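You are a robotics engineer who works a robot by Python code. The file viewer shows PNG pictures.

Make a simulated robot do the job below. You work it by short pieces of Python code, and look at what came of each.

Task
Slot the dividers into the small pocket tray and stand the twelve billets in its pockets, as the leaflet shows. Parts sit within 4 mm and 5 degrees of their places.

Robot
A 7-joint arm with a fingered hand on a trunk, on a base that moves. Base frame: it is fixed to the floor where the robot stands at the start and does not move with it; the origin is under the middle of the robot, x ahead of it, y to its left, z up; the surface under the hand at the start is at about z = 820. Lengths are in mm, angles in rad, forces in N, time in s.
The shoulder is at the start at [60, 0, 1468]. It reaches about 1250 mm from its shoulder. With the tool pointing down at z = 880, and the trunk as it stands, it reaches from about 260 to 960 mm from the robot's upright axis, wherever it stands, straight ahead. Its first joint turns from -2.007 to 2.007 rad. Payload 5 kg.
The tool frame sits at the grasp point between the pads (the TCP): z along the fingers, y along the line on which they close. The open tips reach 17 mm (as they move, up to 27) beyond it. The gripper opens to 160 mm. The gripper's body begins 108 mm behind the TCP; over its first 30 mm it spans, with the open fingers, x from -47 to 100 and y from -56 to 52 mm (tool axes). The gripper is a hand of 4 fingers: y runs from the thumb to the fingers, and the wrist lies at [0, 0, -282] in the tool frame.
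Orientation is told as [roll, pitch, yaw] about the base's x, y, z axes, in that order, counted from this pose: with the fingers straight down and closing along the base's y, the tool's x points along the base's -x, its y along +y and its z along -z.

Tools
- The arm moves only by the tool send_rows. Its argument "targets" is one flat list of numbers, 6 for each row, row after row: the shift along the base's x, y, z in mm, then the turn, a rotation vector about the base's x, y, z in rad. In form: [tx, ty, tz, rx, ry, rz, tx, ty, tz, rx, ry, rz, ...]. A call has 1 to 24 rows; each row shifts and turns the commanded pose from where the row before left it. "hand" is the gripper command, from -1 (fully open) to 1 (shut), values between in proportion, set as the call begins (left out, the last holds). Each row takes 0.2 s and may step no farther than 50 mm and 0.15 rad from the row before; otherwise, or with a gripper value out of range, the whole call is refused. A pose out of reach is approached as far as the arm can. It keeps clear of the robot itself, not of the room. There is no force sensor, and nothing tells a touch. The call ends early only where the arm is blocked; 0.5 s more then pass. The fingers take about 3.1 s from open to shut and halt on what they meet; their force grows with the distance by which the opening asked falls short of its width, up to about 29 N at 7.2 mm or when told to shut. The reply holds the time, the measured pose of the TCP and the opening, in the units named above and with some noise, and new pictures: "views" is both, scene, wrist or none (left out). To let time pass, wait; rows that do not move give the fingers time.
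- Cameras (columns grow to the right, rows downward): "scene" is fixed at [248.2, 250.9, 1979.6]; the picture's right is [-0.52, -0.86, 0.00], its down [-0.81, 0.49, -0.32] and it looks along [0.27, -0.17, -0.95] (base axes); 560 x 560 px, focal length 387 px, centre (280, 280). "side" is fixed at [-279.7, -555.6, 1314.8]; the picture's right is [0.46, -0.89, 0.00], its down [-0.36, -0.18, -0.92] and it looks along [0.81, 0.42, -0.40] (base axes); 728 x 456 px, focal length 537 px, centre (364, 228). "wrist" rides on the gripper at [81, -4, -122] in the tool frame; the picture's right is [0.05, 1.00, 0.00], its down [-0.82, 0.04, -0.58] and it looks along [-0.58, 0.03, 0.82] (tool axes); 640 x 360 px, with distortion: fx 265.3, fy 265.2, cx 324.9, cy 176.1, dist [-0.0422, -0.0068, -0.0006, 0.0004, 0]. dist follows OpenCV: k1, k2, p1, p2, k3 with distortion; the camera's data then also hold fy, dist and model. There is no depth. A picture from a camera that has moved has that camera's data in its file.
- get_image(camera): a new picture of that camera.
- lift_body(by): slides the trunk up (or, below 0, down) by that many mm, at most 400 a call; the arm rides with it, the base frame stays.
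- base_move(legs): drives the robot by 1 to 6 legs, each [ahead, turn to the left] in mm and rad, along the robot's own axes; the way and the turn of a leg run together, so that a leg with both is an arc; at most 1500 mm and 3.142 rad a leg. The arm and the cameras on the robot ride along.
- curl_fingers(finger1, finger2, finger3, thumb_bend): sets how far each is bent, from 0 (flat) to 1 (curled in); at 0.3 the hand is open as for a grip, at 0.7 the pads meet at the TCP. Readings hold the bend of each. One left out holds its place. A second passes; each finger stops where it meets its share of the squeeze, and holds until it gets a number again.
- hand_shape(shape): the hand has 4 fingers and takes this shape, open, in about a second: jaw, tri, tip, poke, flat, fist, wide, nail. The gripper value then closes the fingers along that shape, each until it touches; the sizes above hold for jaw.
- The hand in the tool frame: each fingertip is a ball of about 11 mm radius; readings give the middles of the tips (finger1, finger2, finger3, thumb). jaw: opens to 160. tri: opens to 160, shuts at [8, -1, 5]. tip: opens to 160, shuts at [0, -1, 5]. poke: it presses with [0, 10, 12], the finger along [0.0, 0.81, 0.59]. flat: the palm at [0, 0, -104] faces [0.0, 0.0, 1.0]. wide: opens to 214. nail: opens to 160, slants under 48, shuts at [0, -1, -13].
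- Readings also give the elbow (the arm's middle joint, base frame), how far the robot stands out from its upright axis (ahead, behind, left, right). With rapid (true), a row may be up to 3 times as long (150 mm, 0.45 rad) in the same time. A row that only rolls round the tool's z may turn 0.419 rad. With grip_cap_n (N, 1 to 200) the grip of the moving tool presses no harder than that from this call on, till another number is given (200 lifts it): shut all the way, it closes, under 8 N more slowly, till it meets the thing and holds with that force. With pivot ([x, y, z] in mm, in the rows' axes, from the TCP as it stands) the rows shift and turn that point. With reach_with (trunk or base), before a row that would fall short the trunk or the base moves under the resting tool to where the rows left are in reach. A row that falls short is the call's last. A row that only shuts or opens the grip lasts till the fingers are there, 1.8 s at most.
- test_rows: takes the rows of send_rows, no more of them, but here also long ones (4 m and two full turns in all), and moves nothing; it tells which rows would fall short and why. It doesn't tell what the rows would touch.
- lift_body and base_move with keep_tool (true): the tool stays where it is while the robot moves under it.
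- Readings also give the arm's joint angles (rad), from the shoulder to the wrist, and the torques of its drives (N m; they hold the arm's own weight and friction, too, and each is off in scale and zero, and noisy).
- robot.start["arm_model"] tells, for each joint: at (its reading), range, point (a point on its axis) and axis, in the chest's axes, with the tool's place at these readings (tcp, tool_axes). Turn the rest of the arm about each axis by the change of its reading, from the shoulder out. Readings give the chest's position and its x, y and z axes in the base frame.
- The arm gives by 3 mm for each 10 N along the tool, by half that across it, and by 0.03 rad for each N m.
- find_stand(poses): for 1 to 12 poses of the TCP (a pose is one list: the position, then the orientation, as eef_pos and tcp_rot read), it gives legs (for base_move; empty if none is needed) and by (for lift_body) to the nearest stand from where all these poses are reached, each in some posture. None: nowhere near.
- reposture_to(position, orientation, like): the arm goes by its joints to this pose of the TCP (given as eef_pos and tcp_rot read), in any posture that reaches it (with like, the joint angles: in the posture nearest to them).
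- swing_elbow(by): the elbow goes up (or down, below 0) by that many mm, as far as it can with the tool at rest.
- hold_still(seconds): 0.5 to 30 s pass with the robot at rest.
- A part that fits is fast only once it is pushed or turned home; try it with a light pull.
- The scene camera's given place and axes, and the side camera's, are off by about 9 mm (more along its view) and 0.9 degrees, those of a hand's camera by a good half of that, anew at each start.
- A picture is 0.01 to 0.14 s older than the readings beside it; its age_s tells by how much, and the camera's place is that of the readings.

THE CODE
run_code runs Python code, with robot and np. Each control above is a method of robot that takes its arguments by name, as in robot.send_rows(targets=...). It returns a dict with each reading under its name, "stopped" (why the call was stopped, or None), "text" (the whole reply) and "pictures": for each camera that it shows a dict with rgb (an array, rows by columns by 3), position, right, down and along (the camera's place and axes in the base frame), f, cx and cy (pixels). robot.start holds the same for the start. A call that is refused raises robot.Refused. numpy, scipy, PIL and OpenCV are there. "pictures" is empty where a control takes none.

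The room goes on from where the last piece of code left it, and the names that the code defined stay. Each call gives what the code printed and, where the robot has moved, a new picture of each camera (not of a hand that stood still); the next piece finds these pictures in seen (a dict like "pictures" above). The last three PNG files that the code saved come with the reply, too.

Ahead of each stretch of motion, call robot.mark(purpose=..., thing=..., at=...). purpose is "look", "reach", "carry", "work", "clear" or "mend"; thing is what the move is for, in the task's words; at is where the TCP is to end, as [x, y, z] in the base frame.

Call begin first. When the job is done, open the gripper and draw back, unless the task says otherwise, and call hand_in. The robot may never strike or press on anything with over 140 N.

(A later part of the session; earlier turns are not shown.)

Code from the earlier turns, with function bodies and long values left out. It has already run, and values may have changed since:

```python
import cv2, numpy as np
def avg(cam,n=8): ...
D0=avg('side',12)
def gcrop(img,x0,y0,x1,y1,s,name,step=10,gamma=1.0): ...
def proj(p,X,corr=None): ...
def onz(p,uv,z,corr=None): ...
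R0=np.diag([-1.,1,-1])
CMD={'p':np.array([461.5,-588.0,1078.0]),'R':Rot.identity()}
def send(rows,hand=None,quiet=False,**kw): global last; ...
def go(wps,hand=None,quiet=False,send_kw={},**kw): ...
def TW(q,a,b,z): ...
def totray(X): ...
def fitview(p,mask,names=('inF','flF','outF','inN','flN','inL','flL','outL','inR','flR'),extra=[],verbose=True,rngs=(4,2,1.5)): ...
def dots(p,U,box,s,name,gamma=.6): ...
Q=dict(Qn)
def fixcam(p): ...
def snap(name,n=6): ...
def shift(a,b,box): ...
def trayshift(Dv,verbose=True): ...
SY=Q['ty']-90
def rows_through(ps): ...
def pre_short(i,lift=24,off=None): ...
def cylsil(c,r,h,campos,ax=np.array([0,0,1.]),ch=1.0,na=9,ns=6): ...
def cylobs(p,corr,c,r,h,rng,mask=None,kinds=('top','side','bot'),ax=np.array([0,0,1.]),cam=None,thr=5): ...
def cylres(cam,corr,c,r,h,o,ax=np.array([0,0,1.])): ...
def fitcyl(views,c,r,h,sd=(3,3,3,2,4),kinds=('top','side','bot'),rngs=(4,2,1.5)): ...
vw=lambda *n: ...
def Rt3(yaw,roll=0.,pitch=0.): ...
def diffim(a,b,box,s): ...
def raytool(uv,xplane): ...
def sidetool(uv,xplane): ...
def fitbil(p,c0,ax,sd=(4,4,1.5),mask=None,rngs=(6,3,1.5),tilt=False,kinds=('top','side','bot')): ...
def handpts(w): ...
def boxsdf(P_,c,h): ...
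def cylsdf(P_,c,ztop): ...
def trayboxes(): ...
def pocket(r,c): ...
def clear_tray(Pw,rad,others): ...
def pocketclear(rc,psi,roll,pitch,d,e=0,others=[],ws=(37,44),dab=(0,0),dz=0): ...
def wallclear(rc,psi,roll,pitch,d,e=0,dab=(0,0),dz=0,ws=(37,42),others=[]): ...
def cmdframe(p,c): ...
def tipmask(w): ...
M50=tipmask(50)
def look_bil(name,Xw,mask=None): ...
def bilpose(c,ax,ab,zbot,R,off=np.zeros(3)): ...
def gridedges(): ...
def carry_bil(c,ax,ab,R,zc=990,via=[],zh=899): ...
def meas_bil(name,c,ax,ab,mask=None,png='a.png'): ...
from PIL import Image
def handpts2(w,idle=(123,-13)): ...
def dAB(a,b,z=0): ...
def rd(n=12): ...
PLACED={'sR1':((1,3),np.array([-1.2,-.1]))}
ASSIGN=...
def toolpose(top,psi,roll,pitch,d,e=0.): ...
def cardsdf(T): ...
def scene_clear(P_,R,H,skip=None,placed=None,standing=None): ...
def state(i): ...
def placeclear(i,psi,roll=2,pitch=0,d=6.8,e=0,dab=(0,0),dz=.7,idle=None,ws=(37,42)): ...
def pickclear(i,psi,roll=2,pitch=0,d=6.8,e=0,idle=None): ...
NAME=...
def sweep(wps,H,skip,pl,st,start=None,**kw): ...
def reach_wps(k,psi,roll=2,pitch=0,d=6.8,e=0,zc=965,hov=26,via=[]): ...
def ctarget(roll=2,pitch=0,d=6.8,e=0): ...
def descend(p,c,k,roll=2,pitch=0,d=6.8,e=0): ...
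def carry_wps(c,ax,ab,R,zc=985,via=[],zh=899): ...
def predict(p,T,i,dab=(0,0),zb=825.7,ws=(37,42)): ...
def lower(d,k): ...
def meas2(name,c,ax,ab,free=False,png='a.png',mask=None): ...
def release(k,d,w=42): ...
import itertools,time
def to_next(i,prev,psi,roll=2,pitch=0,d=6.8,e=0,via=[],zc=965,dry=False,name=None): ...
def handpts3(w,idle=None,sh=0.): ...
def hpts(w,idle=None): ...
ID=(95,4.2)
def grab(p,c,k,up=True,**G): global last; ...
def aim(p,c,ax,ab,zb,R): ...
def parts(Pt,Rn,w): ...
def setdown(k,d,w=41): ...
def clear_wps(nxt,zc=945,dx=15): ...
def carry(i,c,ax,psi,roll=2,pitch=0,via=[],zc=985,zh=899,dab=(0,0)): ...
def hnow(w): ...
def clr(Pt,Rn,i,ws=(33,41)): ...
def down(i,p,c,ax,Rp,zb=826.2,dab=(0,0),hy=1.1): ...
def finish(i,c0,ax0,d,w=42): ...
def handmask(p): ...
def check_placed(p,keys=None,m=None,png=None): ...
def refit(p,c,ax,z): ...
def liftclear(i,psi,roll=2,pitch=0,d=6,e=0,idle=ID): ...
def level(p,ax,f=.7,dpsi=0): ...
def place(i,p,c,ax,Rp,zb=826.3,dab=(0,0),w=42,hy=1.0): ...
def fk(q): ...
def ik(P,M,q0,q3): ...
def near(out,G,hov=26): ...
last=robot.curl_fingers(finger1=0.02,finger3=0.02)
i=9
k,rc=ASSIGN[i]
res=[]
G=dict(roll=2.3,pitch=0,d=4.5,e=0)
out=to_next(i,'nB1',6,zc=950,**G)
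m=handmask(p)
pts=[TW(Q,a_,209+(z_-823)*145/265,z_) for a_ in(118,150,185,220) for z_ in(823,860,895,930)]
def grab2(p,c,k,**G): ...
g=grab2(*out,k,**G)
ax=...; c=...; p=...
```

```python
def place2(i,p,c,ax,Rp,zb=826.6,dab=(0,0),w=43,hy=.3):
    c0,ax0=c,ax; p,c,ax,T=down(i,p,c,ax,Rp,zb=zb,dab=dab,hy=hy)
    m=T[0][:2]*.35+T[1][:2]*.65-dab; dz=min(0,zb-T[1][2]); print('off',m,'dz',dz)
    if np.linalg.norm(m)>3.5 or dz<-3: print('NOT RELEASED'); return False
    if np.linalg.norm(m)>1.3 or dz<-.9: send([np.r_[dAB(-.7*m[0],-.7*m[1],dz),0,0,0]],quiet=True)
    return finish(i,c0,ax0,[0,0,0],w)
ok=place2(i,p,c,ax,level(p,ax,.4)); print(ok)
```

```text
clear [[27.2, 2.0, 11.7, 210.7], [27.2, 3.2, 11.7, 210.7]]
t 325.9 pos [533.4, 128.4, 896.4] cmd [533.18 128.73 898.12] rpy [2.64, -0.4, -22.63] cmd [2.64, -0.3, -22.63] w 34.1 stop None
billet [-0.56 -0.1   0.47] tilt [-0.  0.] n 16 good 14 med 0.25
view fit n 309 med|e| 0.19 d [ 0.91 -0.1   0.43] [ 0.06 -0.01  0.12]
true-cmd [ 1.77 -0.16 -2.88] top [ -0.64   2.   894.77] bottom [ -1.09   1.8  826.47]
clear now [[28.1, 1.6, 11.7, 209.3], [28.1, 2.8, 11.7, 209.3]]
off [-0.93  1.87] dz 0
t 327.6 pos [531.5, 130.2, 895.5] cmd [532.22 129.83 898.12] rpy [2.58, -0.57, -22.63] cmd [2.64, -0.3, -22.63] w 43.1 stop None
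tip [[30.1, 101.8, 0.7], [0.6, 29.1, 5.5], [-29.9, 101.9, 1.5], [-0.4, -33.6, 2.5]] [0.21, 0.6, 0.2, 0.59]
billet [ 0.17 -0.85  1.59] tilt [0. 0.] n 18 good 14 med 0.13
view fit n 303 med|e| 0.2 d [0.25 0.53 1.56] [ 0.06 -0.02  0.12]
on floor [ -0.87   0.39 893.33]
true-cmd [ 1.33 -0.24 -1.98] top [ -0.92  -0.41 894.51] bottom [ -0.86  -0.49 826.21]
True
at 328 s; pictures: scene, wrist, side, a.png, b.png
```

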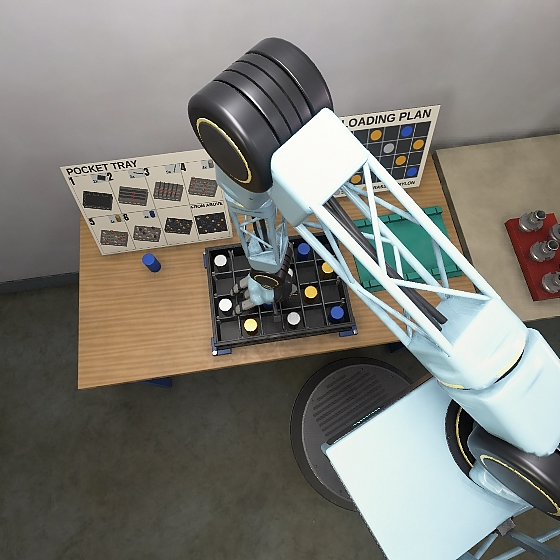

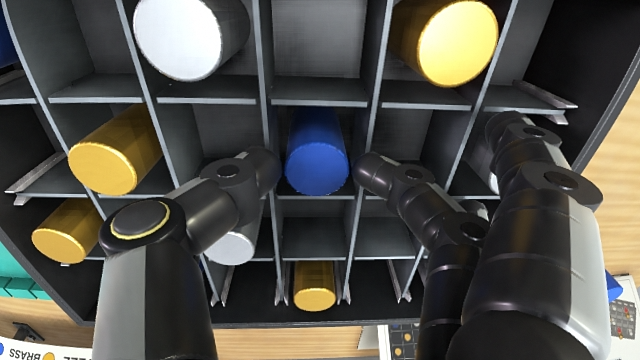

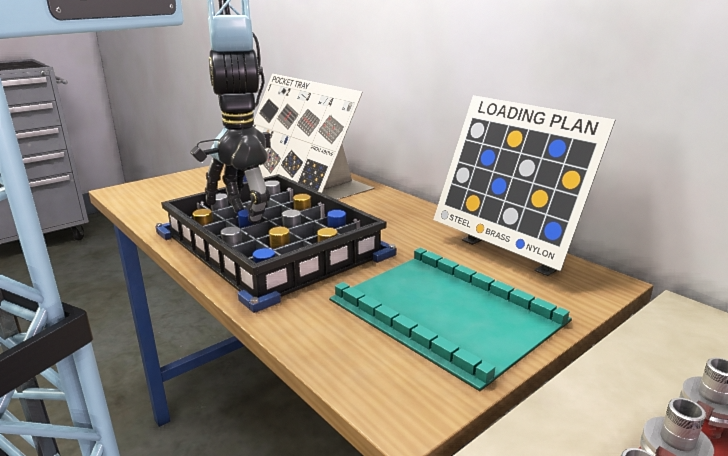

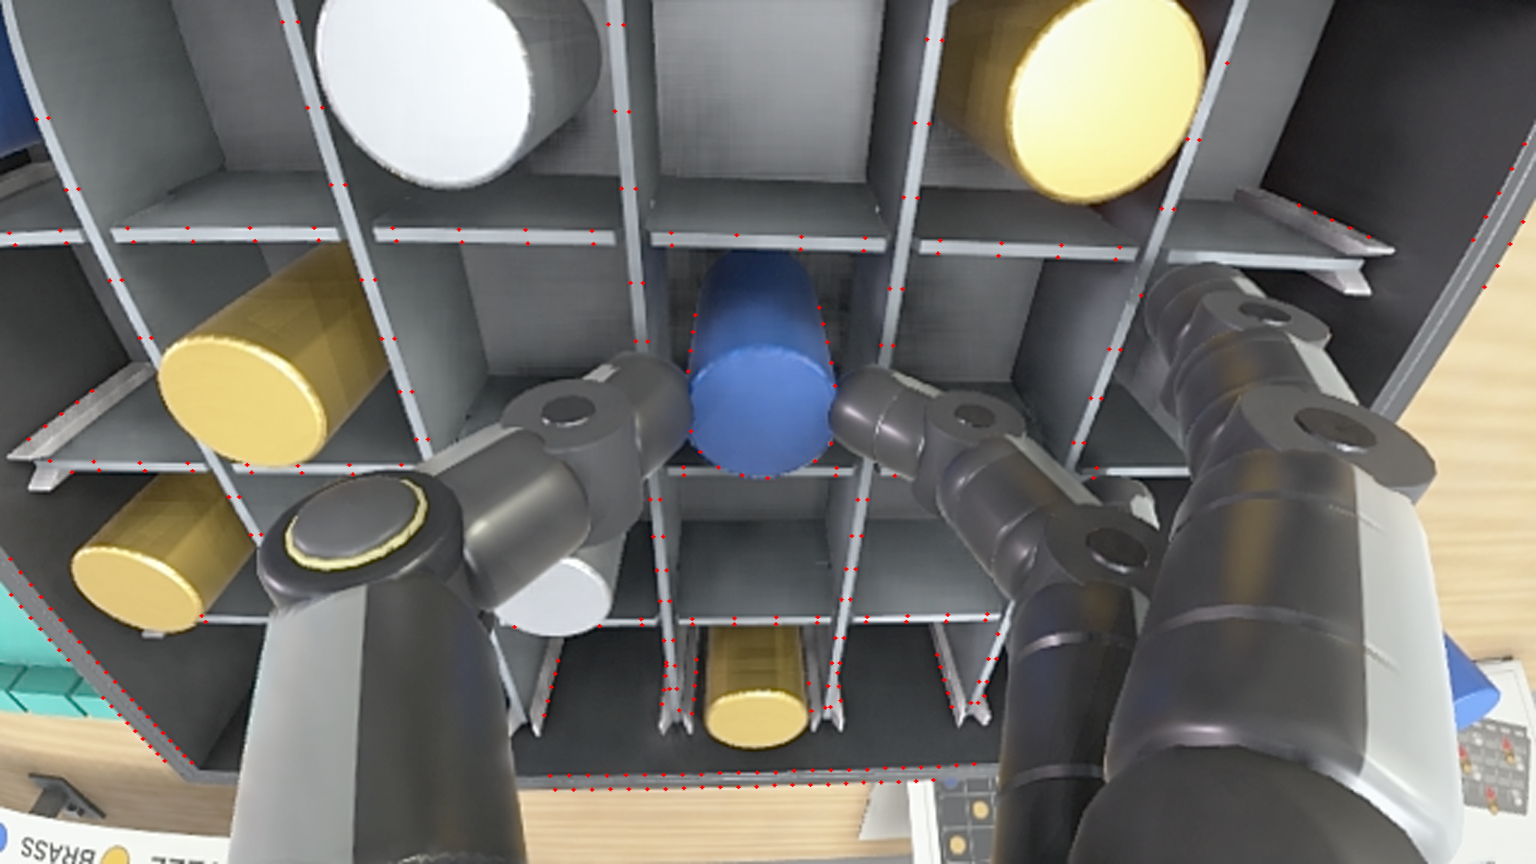

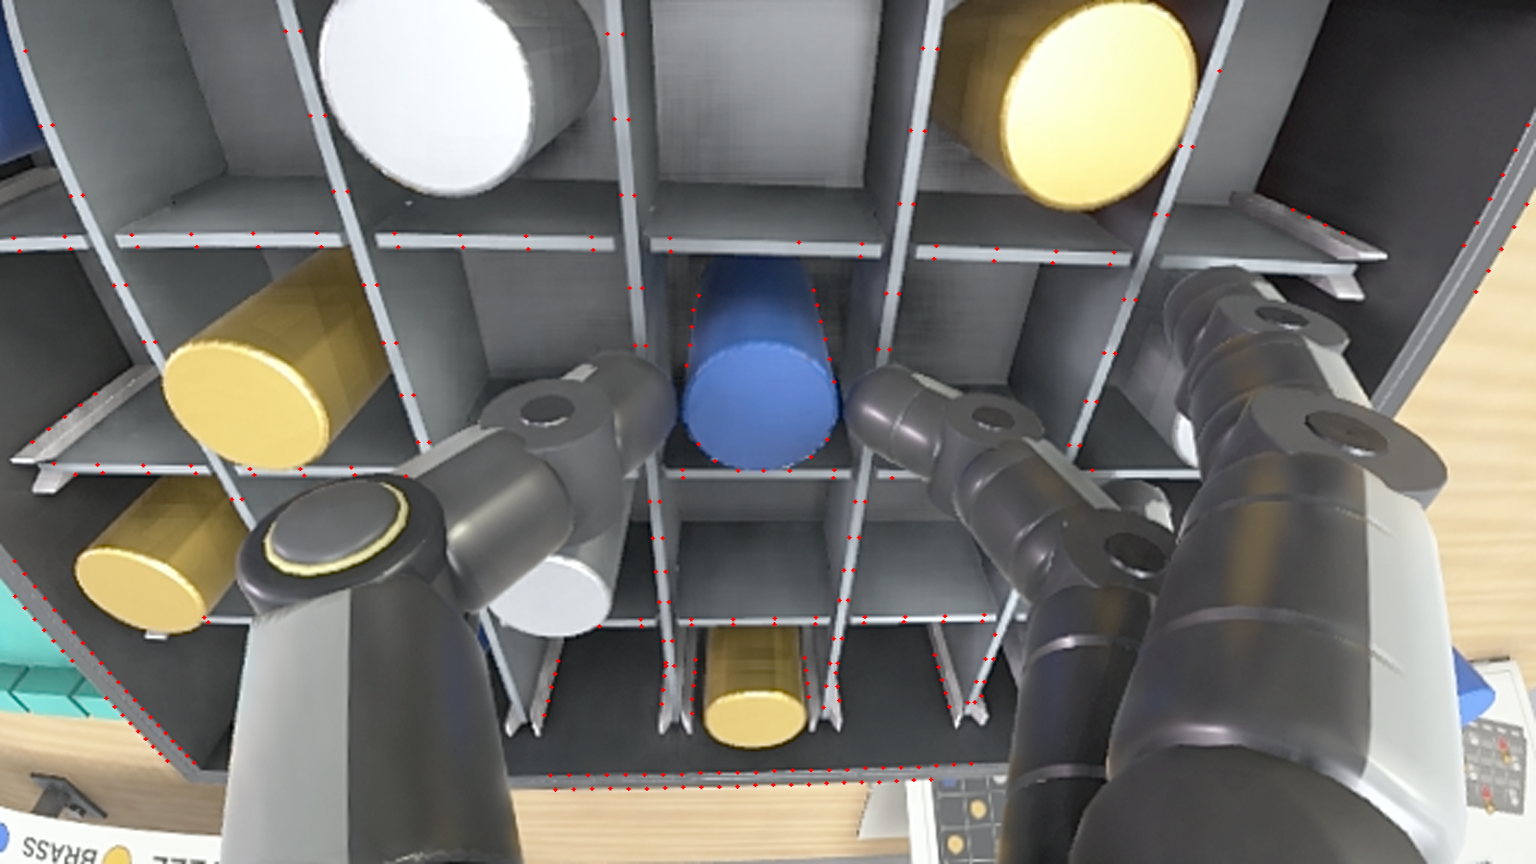

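```python
i=10;k,rc=ASSIGN[i]; ab=pocket(*rc); G=dict(roll=2,pitch=0,d=4.5,e=0)
out=to_next(i,'nB2',42,zc=952,**G)
if near(out,G):
    g=grab2(*out,k,**G)
    if g:
        cg=g[0].copy(); p,c,ax,T=carry(i,*g,90,2,0); check_placed(p)
```

```text
pick [120.2 165.   99.   50.6] [120.2 165.   99.   50.6] sweep (array([34.46, 51.02, 16.2 , 63.24]), 12) every row is in reach
fingertips at the last pose, as now bent (base frame): [[765.0, 464.0, 917.0], [817.0, 405.0, 909.0], [822.0, 483.0, 917.0], [838.0, 344.0, 910.0]]
t 332.0 pos [828.3, 376.6, 913.5] cmd [826.91 375.97 915.68] rpy [2.12, 0.0, 19.31] cmd [2.0, 0.0, 19.37] w 49.5 stop None
[[30.1, 124.1, -15.5], [-0.6, 35.0, 6.3], [-29.7, 123.1, -13.3], [-0.4, -36.8, 3.9]] [0.02, 0.58, 0.02, 0.58]
model [ 3.16 -1.1  23.66]
billet [ 2.75 -0.76 22.96] tilt [-0.  0.] n 30 good 30 med 0.11
30 0.8814962515920949
t 332.9 pos [824.0, 375.0, 891.3] cmd [824.55 374.37 893.18] rpy [1.95, -0.11, 19.14] cmd [2.0, 0.0, 19.37] w 49.5 stop None
billet [-0.92  0.74  1.19] tilt [-0.  0.] n 30 good 26 med 0.23
target [-0.    0.76  0.5 ]
t 334.4 pos [823.8, 375.0, 891.2] cmd [824.55 374.37 893.18] rpy [1.95, -0.11, 19.14] cmd [2.0, 0.0, 19.37] w 33.2 stop None
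[0.11, 0.62, 0.13, 0.62] [[29.3, 114.8, -7.5], [0.0, 26.9, 6.1], [-30.4, 110.1, -2.6], [0.3, -27.0, 3.9]]
(array([71.02, 76.65, 73.35, 60.37]), 12)
t 337.8 pos [620.8, 158.9, 968.6] cmd [620.54 158.76 969.97] rpy [2.46, 0.11, 67.21] cmd [2.0, 0.0, 67.37] w 33.2 stop None
tip [[29.8, 94.3, 3.9], [0.0, 26.9, 6.1], [-29.5, 94.6, 3.6], [0.3, -27.0, 3.9]] [0.28, 0.62, 0.26, 0.62]
billet [-1.04  0.79  0.01] tilt [0.59 0.1 ] n 26 good 25 med 0.18
view fit n 236 med|e| 0.17 d [-1.7  -0.85  0.41] [-0.37  0.28  0.24]
true-cmd [ 1.89 -0.8  -3.42] top [ -1.27   1.32 966.57] bottom [ -1.15   1.09 898.27]
bL1 (0, 2) was [1.2 1. ] now [0.5 1.1] n 10 med 0.16
nB2 (2, 2) was [-0.9 -0.4] now [-0.9  0.8] n 15 med 0.28
at 338 s; pictures: scene, wrist, side, a.png
```

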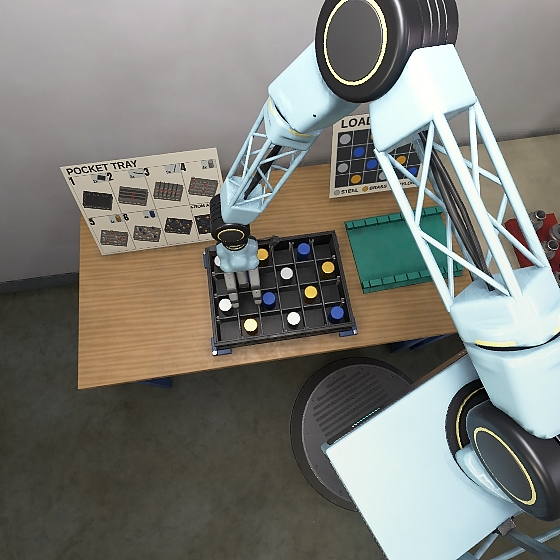

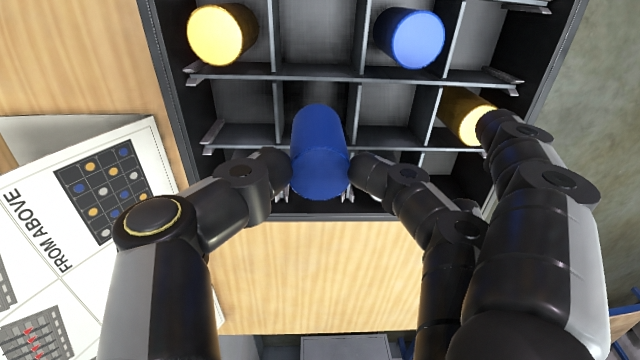

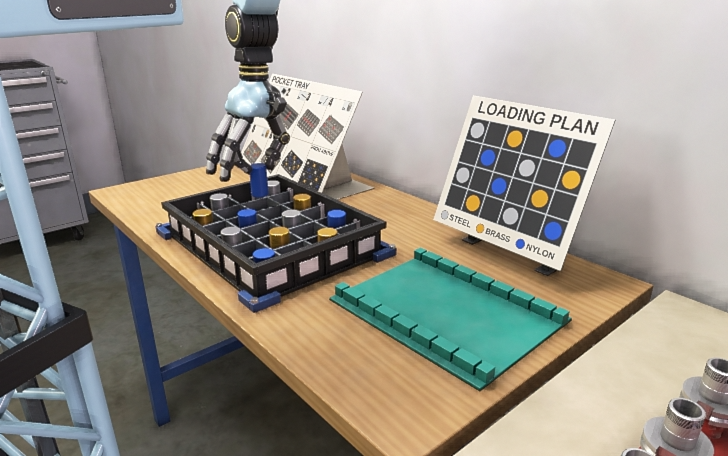

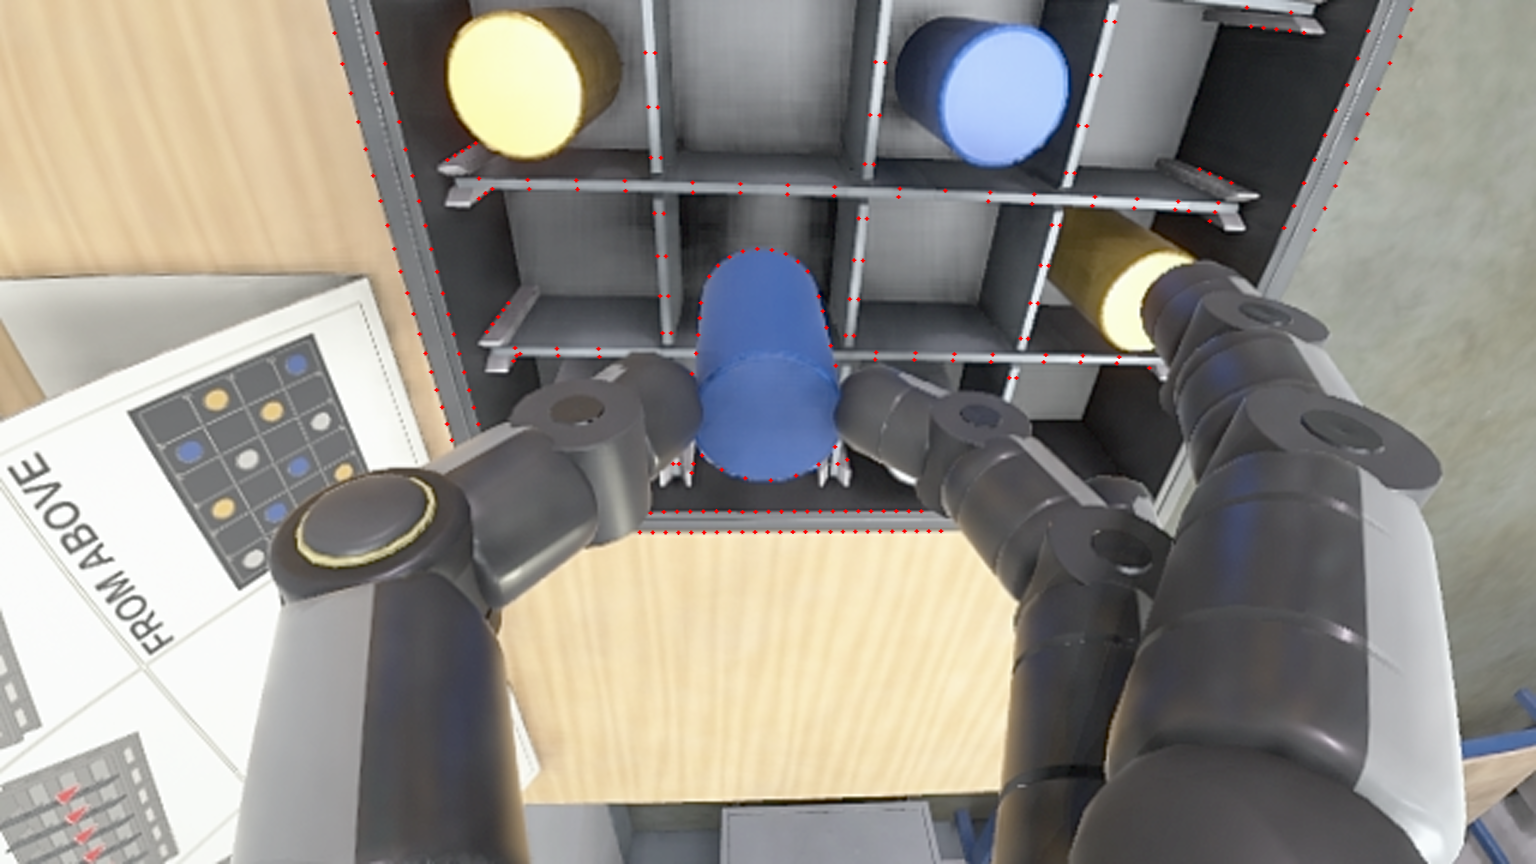

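```python
ok=place2(i,p,c,ax,level(p,ax,.4),zb=826.7); print(ok)
```

```text
clear [[42.6, 1.3, 10.2, 140.9], [42.6, 2.0, 10.2, 137.7]]
t 339.6 pos [619.9, 160.8, 895.8] cmd [619.88 160.35 898.09] rpy [2.46, 0.17, 67.15] cmd [1.92, 0.04, 67.37] w 33.2 stop None
billet [-1.27  0.88 -0.14] tilt [0. 0.] n 16 good 16 med 0.17
view fit n 201 med|e| 0.2 d [ 0.01 -1.68 -0.12] [-0.1   0.13  0.11]
true-cmd [ 0.28  1.05 -2.76] top [  1.27  -2.19 895.51] bottom [  1.13  -2.19 827.21]
clear now [[40.5, 2.8, 12.4, 142.9], [40.5, 1.5, 12.4, 139.8]]
off [ 1.18 -2.19] dz -0.5094868922565183
t 341.6 pos [620.0, 160.5, 896.3] cmd [620.97 159.01 897.58] rpy [2.46, 0.17, 67.15] cmd [1.92, 0.04, 67.37] w 43.1 stop None
tip [[30.4, 116.1, -7.9], [0.1, 31.9, 5.7], [-30.6, 114.7, -6.6], [0.2, -33.8, 4.3]] [0.1, 0.6, 0.1, 0.59]
billet [-1.19  0.95  1.01] tilt [ 0. -0.] n 19 good 18 med 0.17
view fit n 199 med|e| 0.18 d [-0.56 -1.35 -0.73] [-0.14  0.15  0.01]
on floor [  1.48  -0.99 893.33]
true-cmd [ 0.32  1.55 -2.35] top [  0.84  -0.94 894.27] bottom [  1.    -1.09 825.97]
True
at 342 s; pictures: scene, wrist, side, a.png, b.png
```

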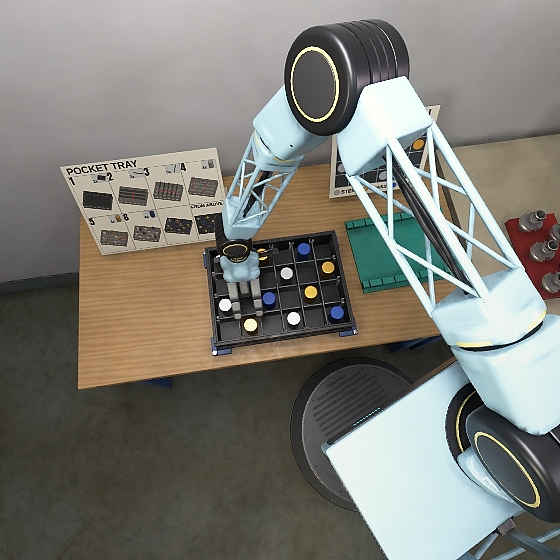

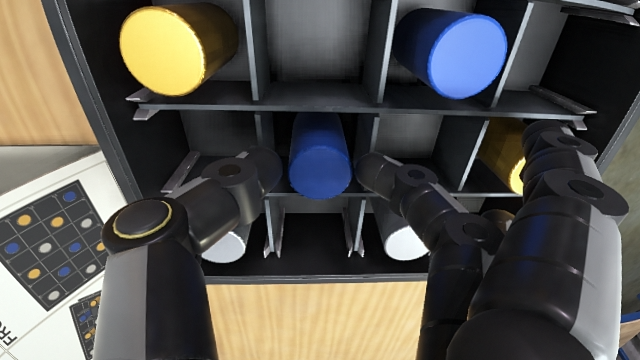

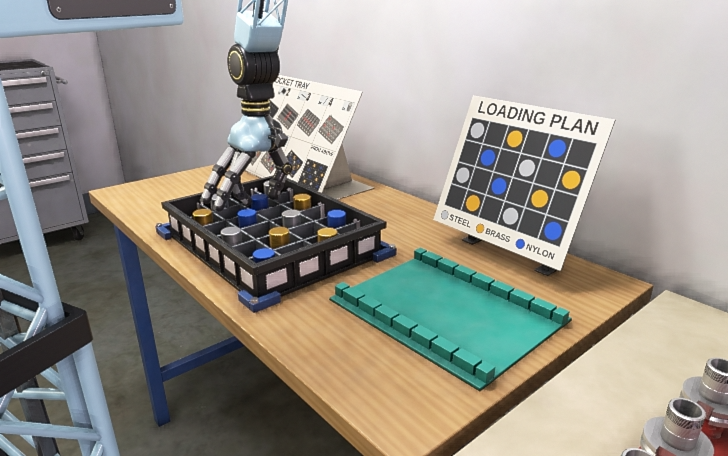

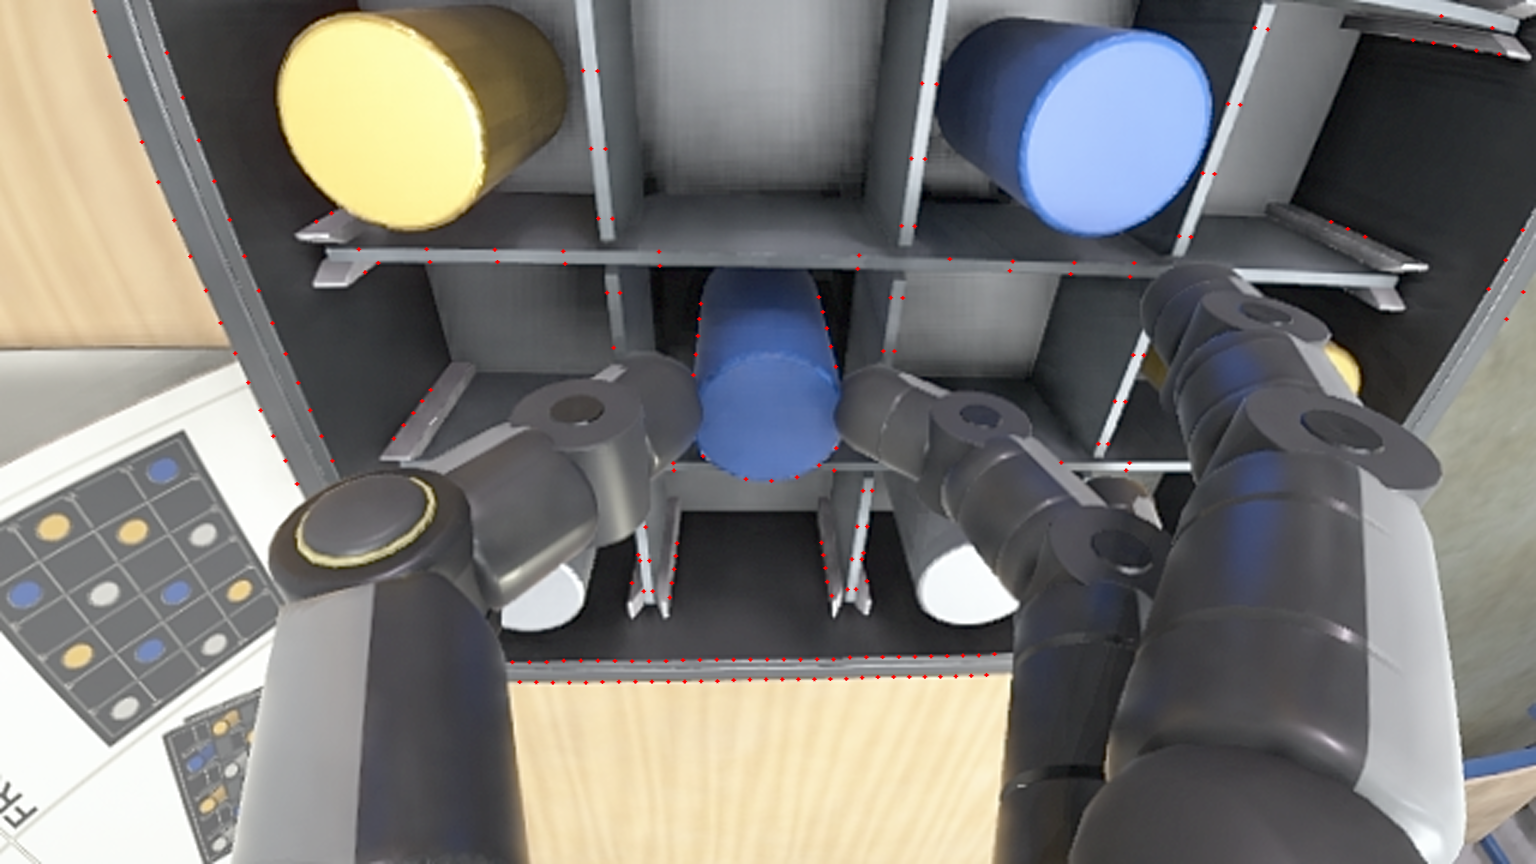

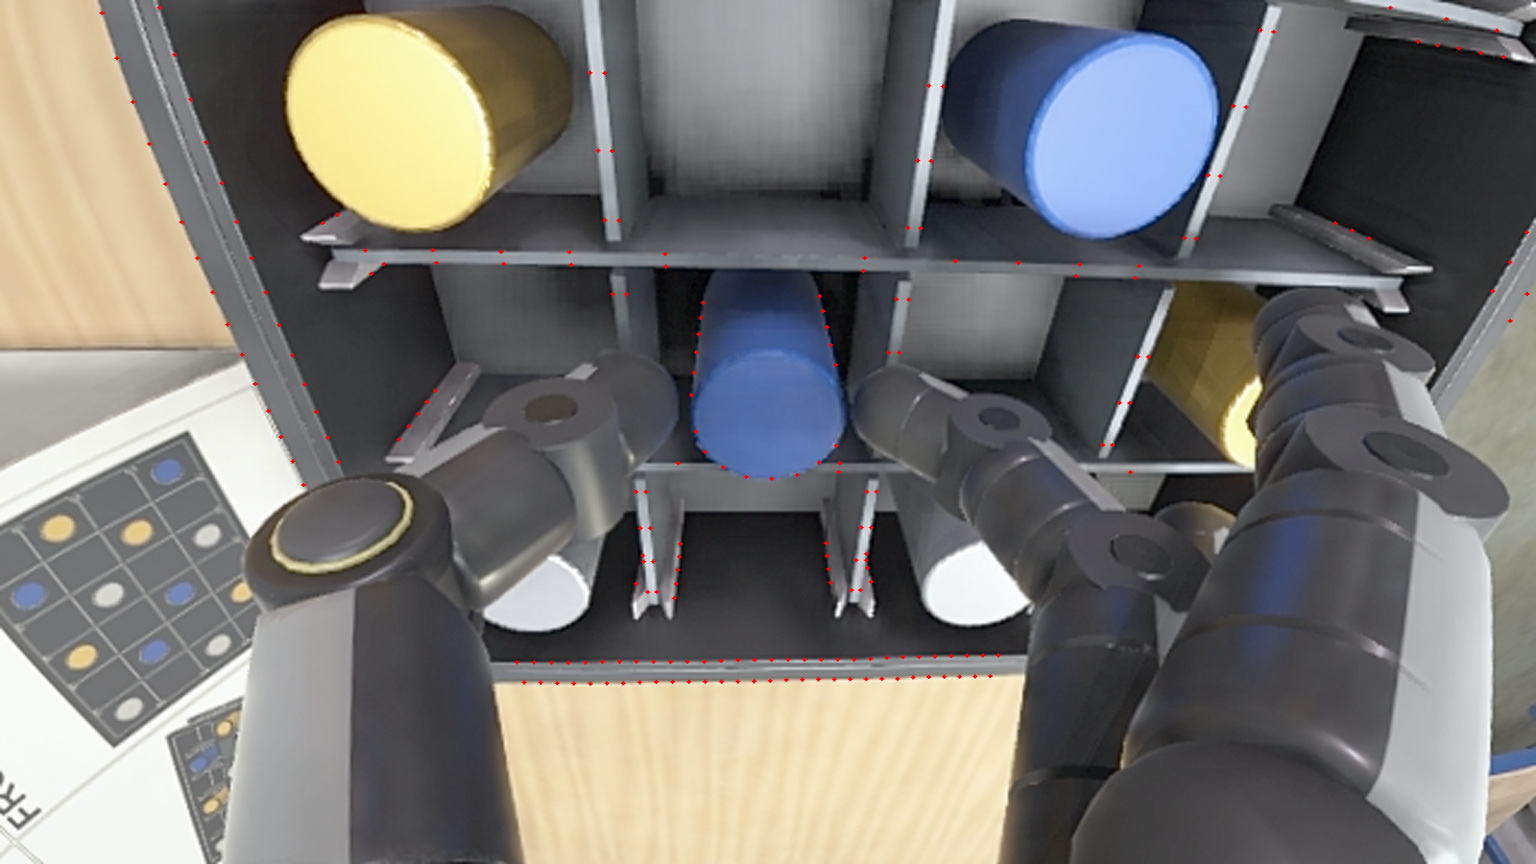

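```python
fin=TW(Q,-270,-85,1070); Rf=Rt3(SY+68,0,0)
w1=clear_wps(fin,zc=955); w2=[(fin,Rf)]
t=robot.test_rows(targets=[float(v) for v in rows_through([w[:2] for w in w1+w2]).ravel()])['text']; print(t[:40])
robot.mark(purpose='clear',thing=NAME[k],at=w1[-1][0].round(1).tolist())
go(w1,acc=8,vmax=28,quiet=True)
robot.mark(purpose='clear',thing='pocket tray',at=fin.round(1).tolist())
r=go([((w1[-1][0]+fin)/2+[0,0,25],Rt3(SY+79,1,0),120),(fin,Rf)],hand=-1); print(r['fingertips'],r['grip_width'])
q=snap('FIN',8); Image.fromarray(q['rgb']).resize((1600,900),Image.BICUBIC).save('a.png')
Sn=avg('scene',8); gcrop(Sn['rgb'],195,215,375,370,7,'b.png',step=0)
Dn=avg('side',8); gcrop(Dn['rgb'],145,160,405,320,6,'c.png',step=0)
```

```text
every row is in reach
fingertips at the 
t 346.1 pos [375.9, -121.7, 1067.5] cmd [ 371.21 -128.97 1070.  ] rpy [0.34, 0.0, 45.49] cmd [0.0, 0.0, 45.37] w 160.1 stop None
[[29.7, 123.1, -13.0], [-0.4, 90.8, 6.1], [-29.7, 124.7, -15.2], [0.2, -93.6, 4.2]] 160.1
at 346 s; pictures: scene, wrist, side, a.png, b.png, c.png
```

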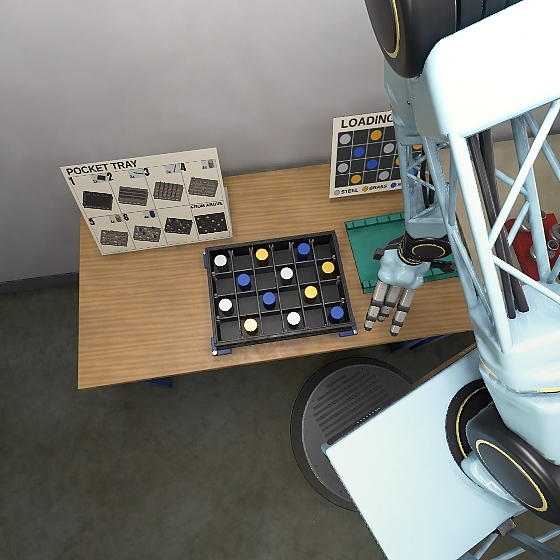

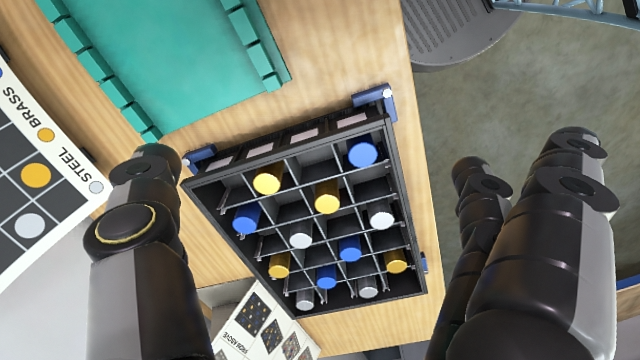

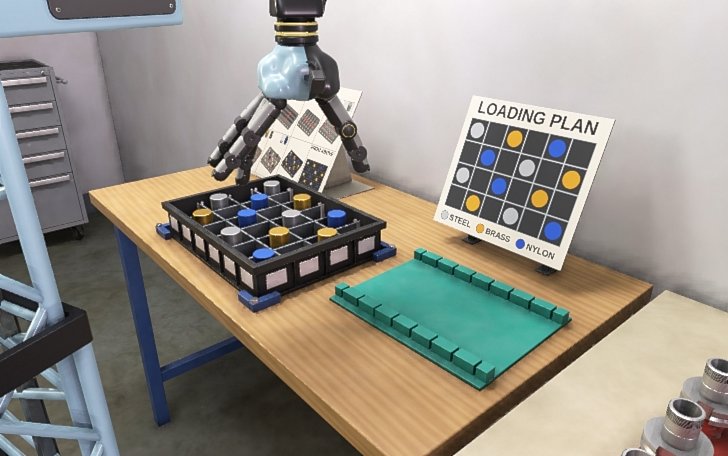

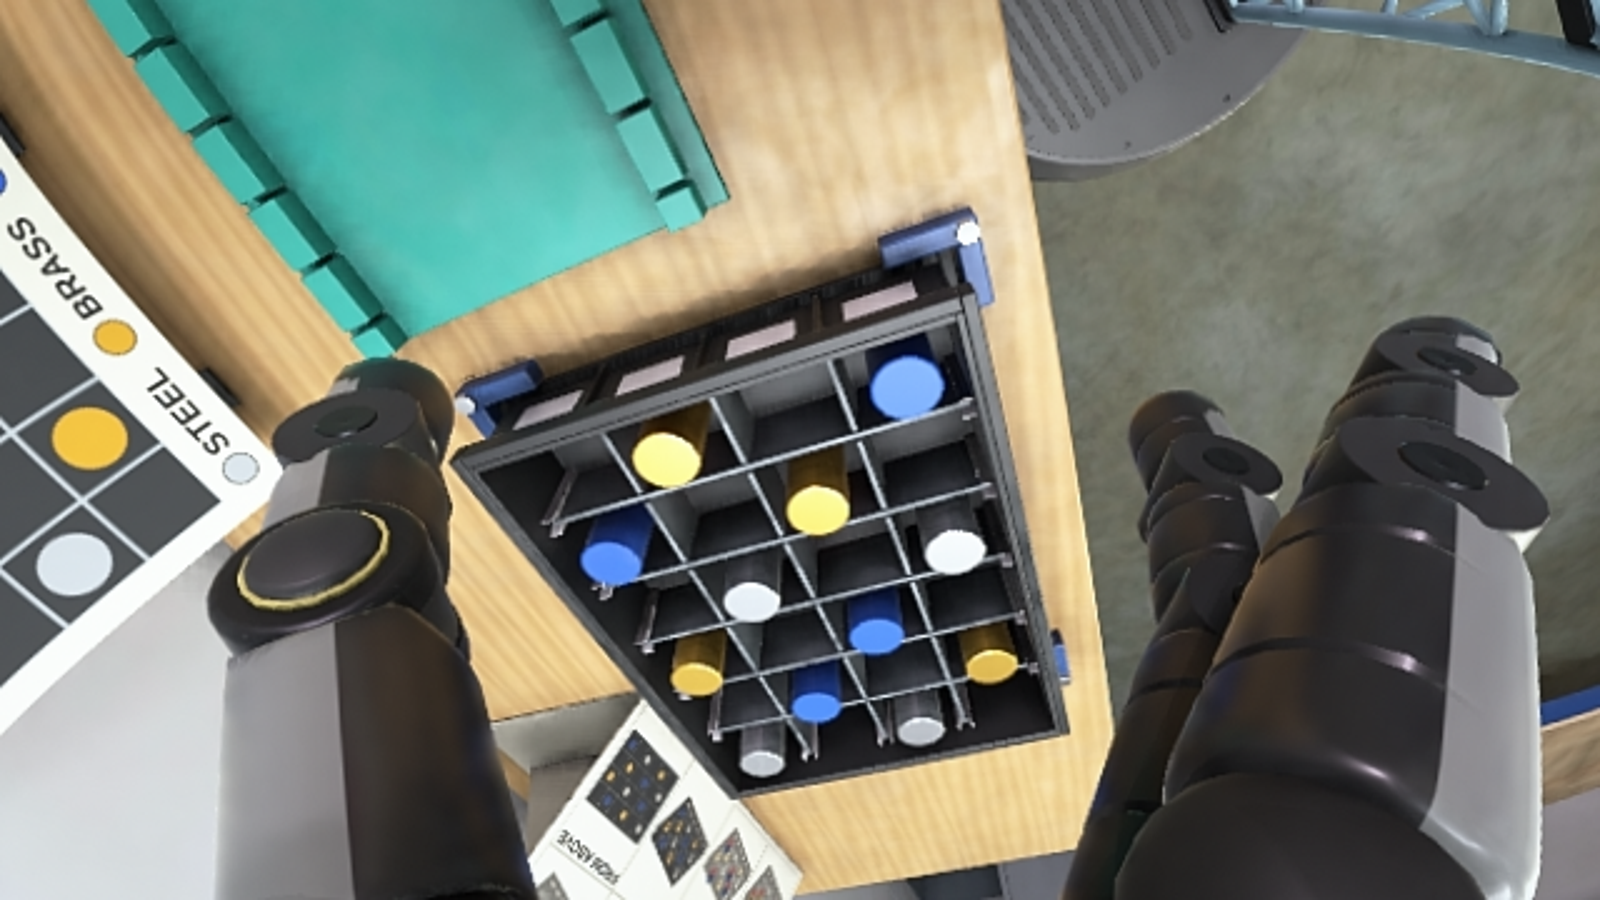

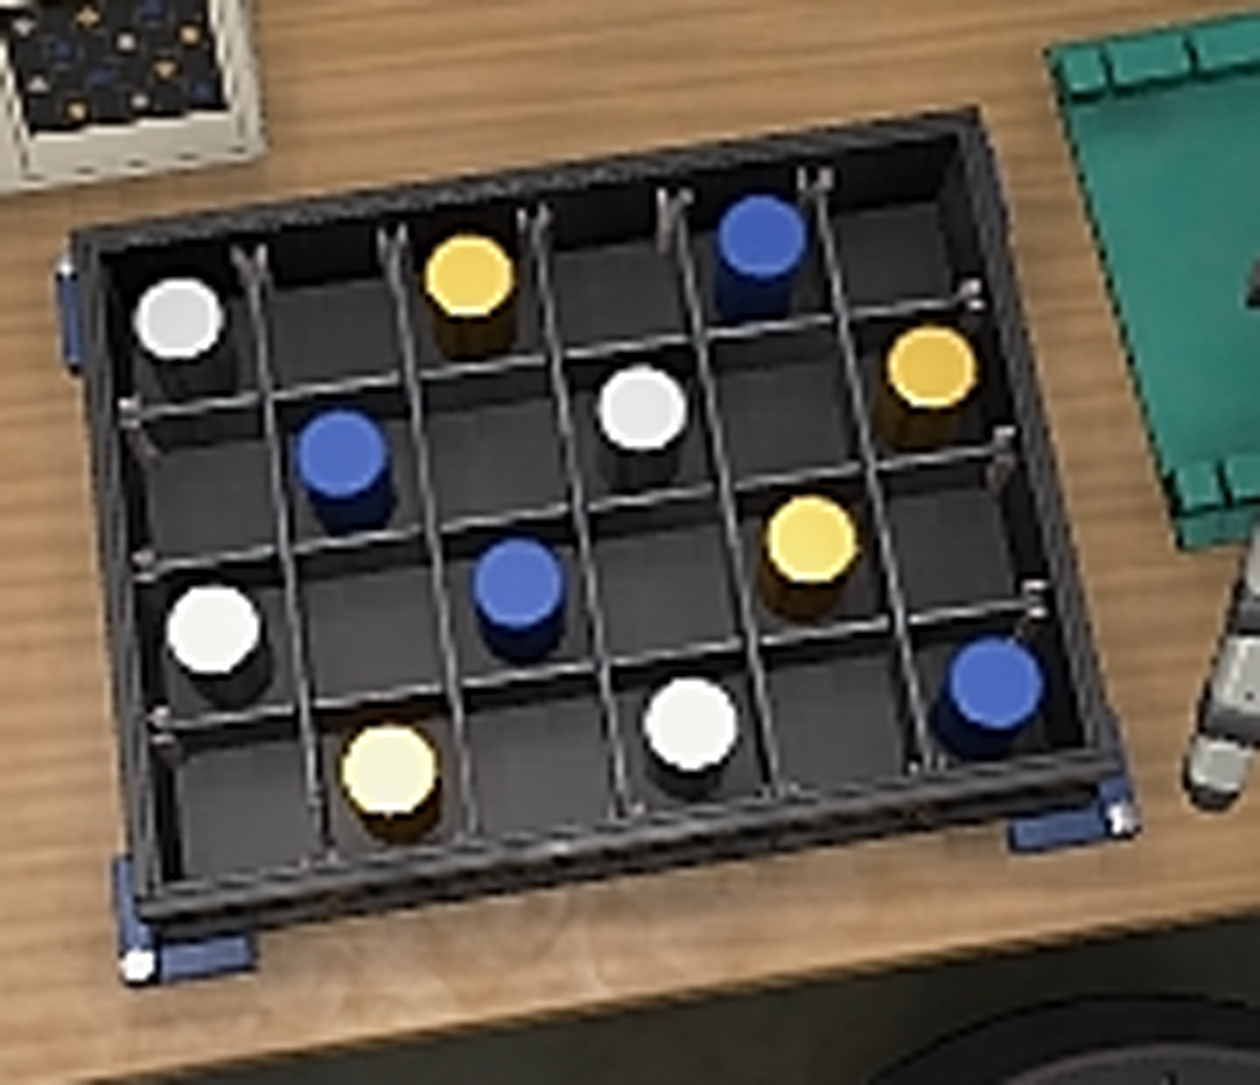

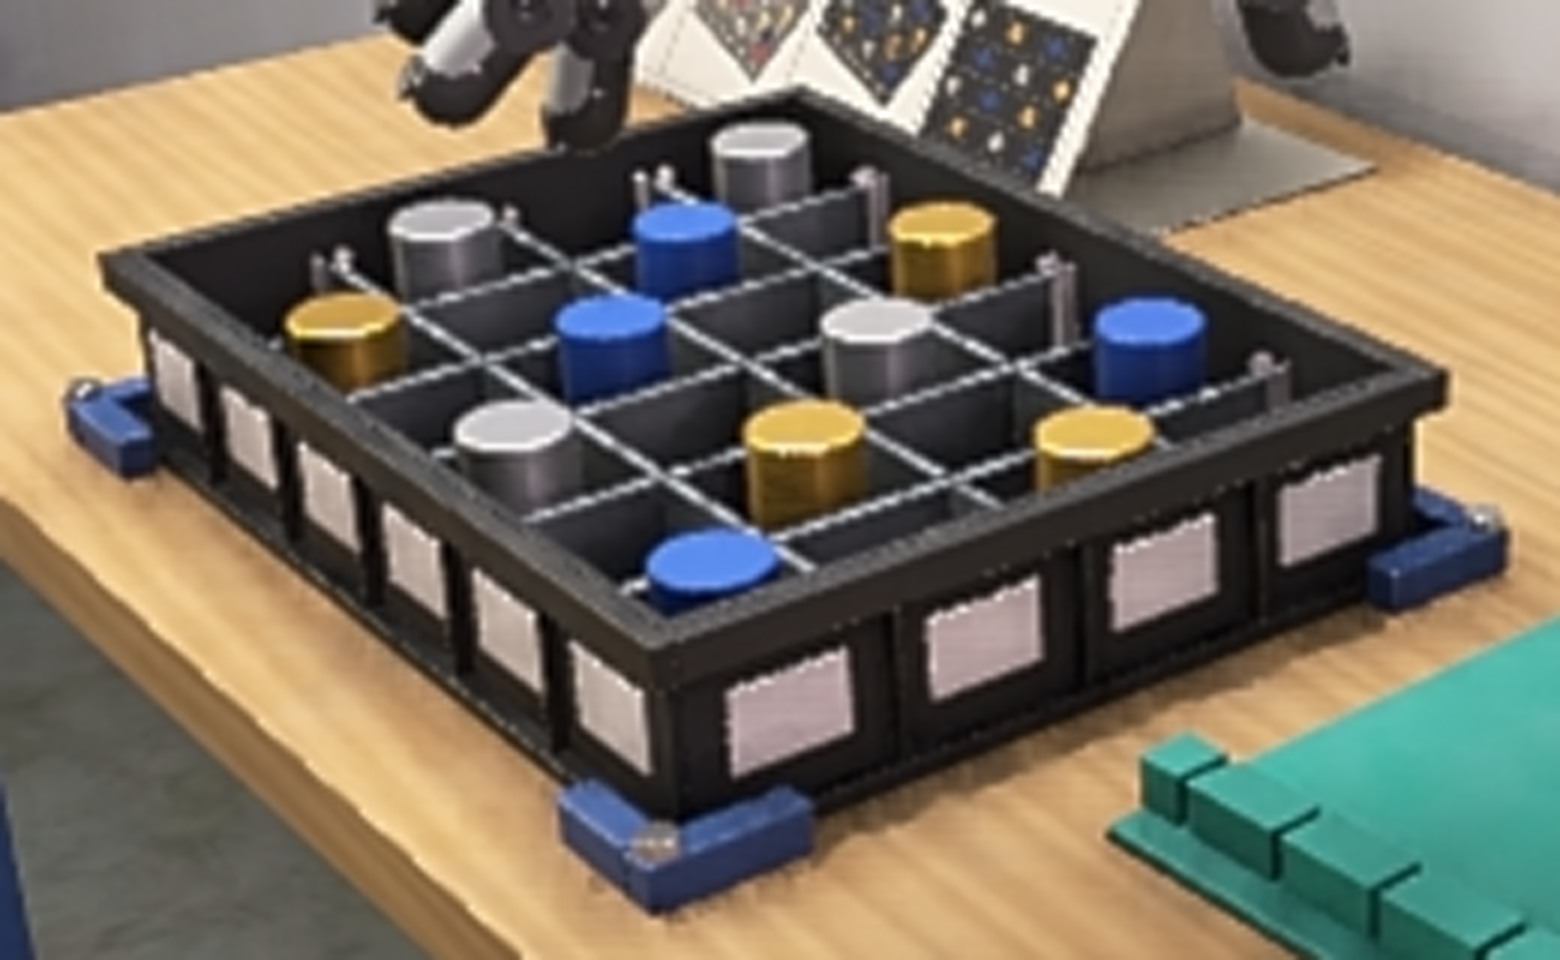

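```python
m=np.zeros((360,640),np.uint8)
cv2.fillPoly(m,[np.array([(80,360),(80,215),(105,140),(185,138),(190,240),(218,360)])],1); cv2.fillPoly(m,[np.array([(420,360),(448,150),(640,110),(640,360)])],1)
fitview(q,m,names=('inF','inL','inN','inR','outF','outL','outN','outR'),extra=gridedges(),rngs=(3,2,1.5))
check_placed(q,m=m); dots(q,q['U'],(170,90,450,330),5,'a.png')
print('scene camera'); Sn['corr']=Q['cS']
O=[]
for k_,(rc_,off) in PLACED.items():
    X=TW(Q,*pocket(*rc_),893.3); u=proj(Sn,[X],Q['cS'])[0]; x0,y0=np.round(u).astype(int)
    big=cv2.resize(Sn['rgb'][y0-10:y0+11,x0-10:x0+11].astype(np.float32),None,fx=10,fy=10,interpolation=cv2.INTER_CUBIC).mean(2)
    th=(big[95:115,95:115].mean()+40)/2; n_,lab=cv2.connectedComponents(cv2.morphologyEx((big>th).astype(np.uint8),cv2.MORPH_OPEN,cv2.getStructuringElement(cv2.MORPH_ELLIPSE,(61,61))))
    yy,xx=np.nonzero(lab==lab[105,105]); uv=[(xx.mean()+.5)/10-.5+x0-10,(yy.mean()+.5)/10-.5+y0-10]
    o=totray(onz(Sn,[uv],893.3,Q['cS']))[0,:2]-pocket(*rc_); O.append(o); print(k_,rc_,o.round(1))
print('mean',np.mean(O,0))
print('tray',trayshift(Dn,False)); print('leaflet',shift(D0,Dn,(335,92,362,112)),'plan',shift(D0,Dn,(480,110,600,230)))
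print('rack',shift(D0,Dn,(340,290,440,350)))
print(last['text'])
```

```text
view fit n 696 med|e| 0.16 d [-2.04  0.9   1.84] [0.14 0.09 0.09]
sR1 (1, 3) was [-1.2 -0.1] now [-0.8 -0.2] n 20 med 0.14
sR2 (3, 3) was [ 0.5 -0.1] now [0.2 0.3] n 19 med 0.14
sL (2, 0) was [-0.2 -0.3] now [ 0.4 -0.7] n 21 med 0.11
sB (0, 0) was [ 0.5 -0.6] now [ 1.  -0.4] n 21 med 0.12
bL1 (0, 2) was [1.2 1. ] now [0.9 1.7] n 21 med 0.22
bL2 (3, 1) was [-1.1 -0.8] now [-1.1 -1.1] n 20 med 0.15
bB (2, 4) was [1.4 0.5] now [1. 1.] n 17 med 0.28
bR (1, 5) was [-0.7  0.3] now [-0.3  0.2] n 18 med 0.3
nB3 (3, 5) was [ 1.1 -1.3] now [ 2.5 -0.8] n 21 med 0.14
nB1 (0, 4) was [-1.3 -0.1] now [-1.6  1.1] n 19 med 0.18
nB2 (2, 2) was [-0.9 -0.4] now [-1.5  0.1] n 20 med 0.14
nL (1, 1) was [ 0.8 -0.9] now [ 1.6 -1.7] n 18 med 0.14
scene camera
sR1 (1, 3) [-0.2  0.6]
sR2 (3, 3) [0.7 0.8]
sL (2, 0) [1.4 0.2]
sB (0, 0) [1.8 1.1]
bL1 (0, 2) [1.6 2.3]
bL2 (3, 1) [-0.7 -0.1]
bB (2, 4) [1.6 1.8]
bR (1, 5) [0.5 0.8]
nB3 (3, 5) [ 0.3 -0.7]
nB1 (0, 4) [-0.9  1.9]
nB2 (2, 2) [-0.3  1.1]
nL (1, 1) [ 2.9 -0.6]
mean [0.71 0.77]
tray [-0.2   0.27]
Traceback (most recent call last):
  File "code144", line 14, in <module>
    print('tray',trayshift(Dn,False)); print('leaflet',shift(D0,Dn,(335,92,362,112)),'plan',shift(D0,Dn,(480,110,600,230)))
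                                                       ~~~~~^^^^^^^^^^^^^^^^^^^^^^^^
  File "code42", line 4, in shift
    M=np.eye(2,3,dtype=np.float32); cc_,M=cv2.findTransformECC(A,B,M,cv2.MOTION_TRANSLATION,(3,100,1e-6),None,3); return M[:,2],cc_
                                          ~~~~~~~~~~~~~~~~~~~~^^^^^^^^^^^^^^^^^^^^^^^^^^^^^^^^^^^^^^^^^^^^^^^^^^
cv2.error: OpenCV(4.12.0) /io/opencv/modules/video/src/ecc.cpp:589: error: (-7:Iterations do not converge) The algorithm stopped before its convergence. The correlation is going to be minimized. Images may be uncorrelated or non-overlapped in function 'findTransformECC'
at 346 s; pictures: a.png
```

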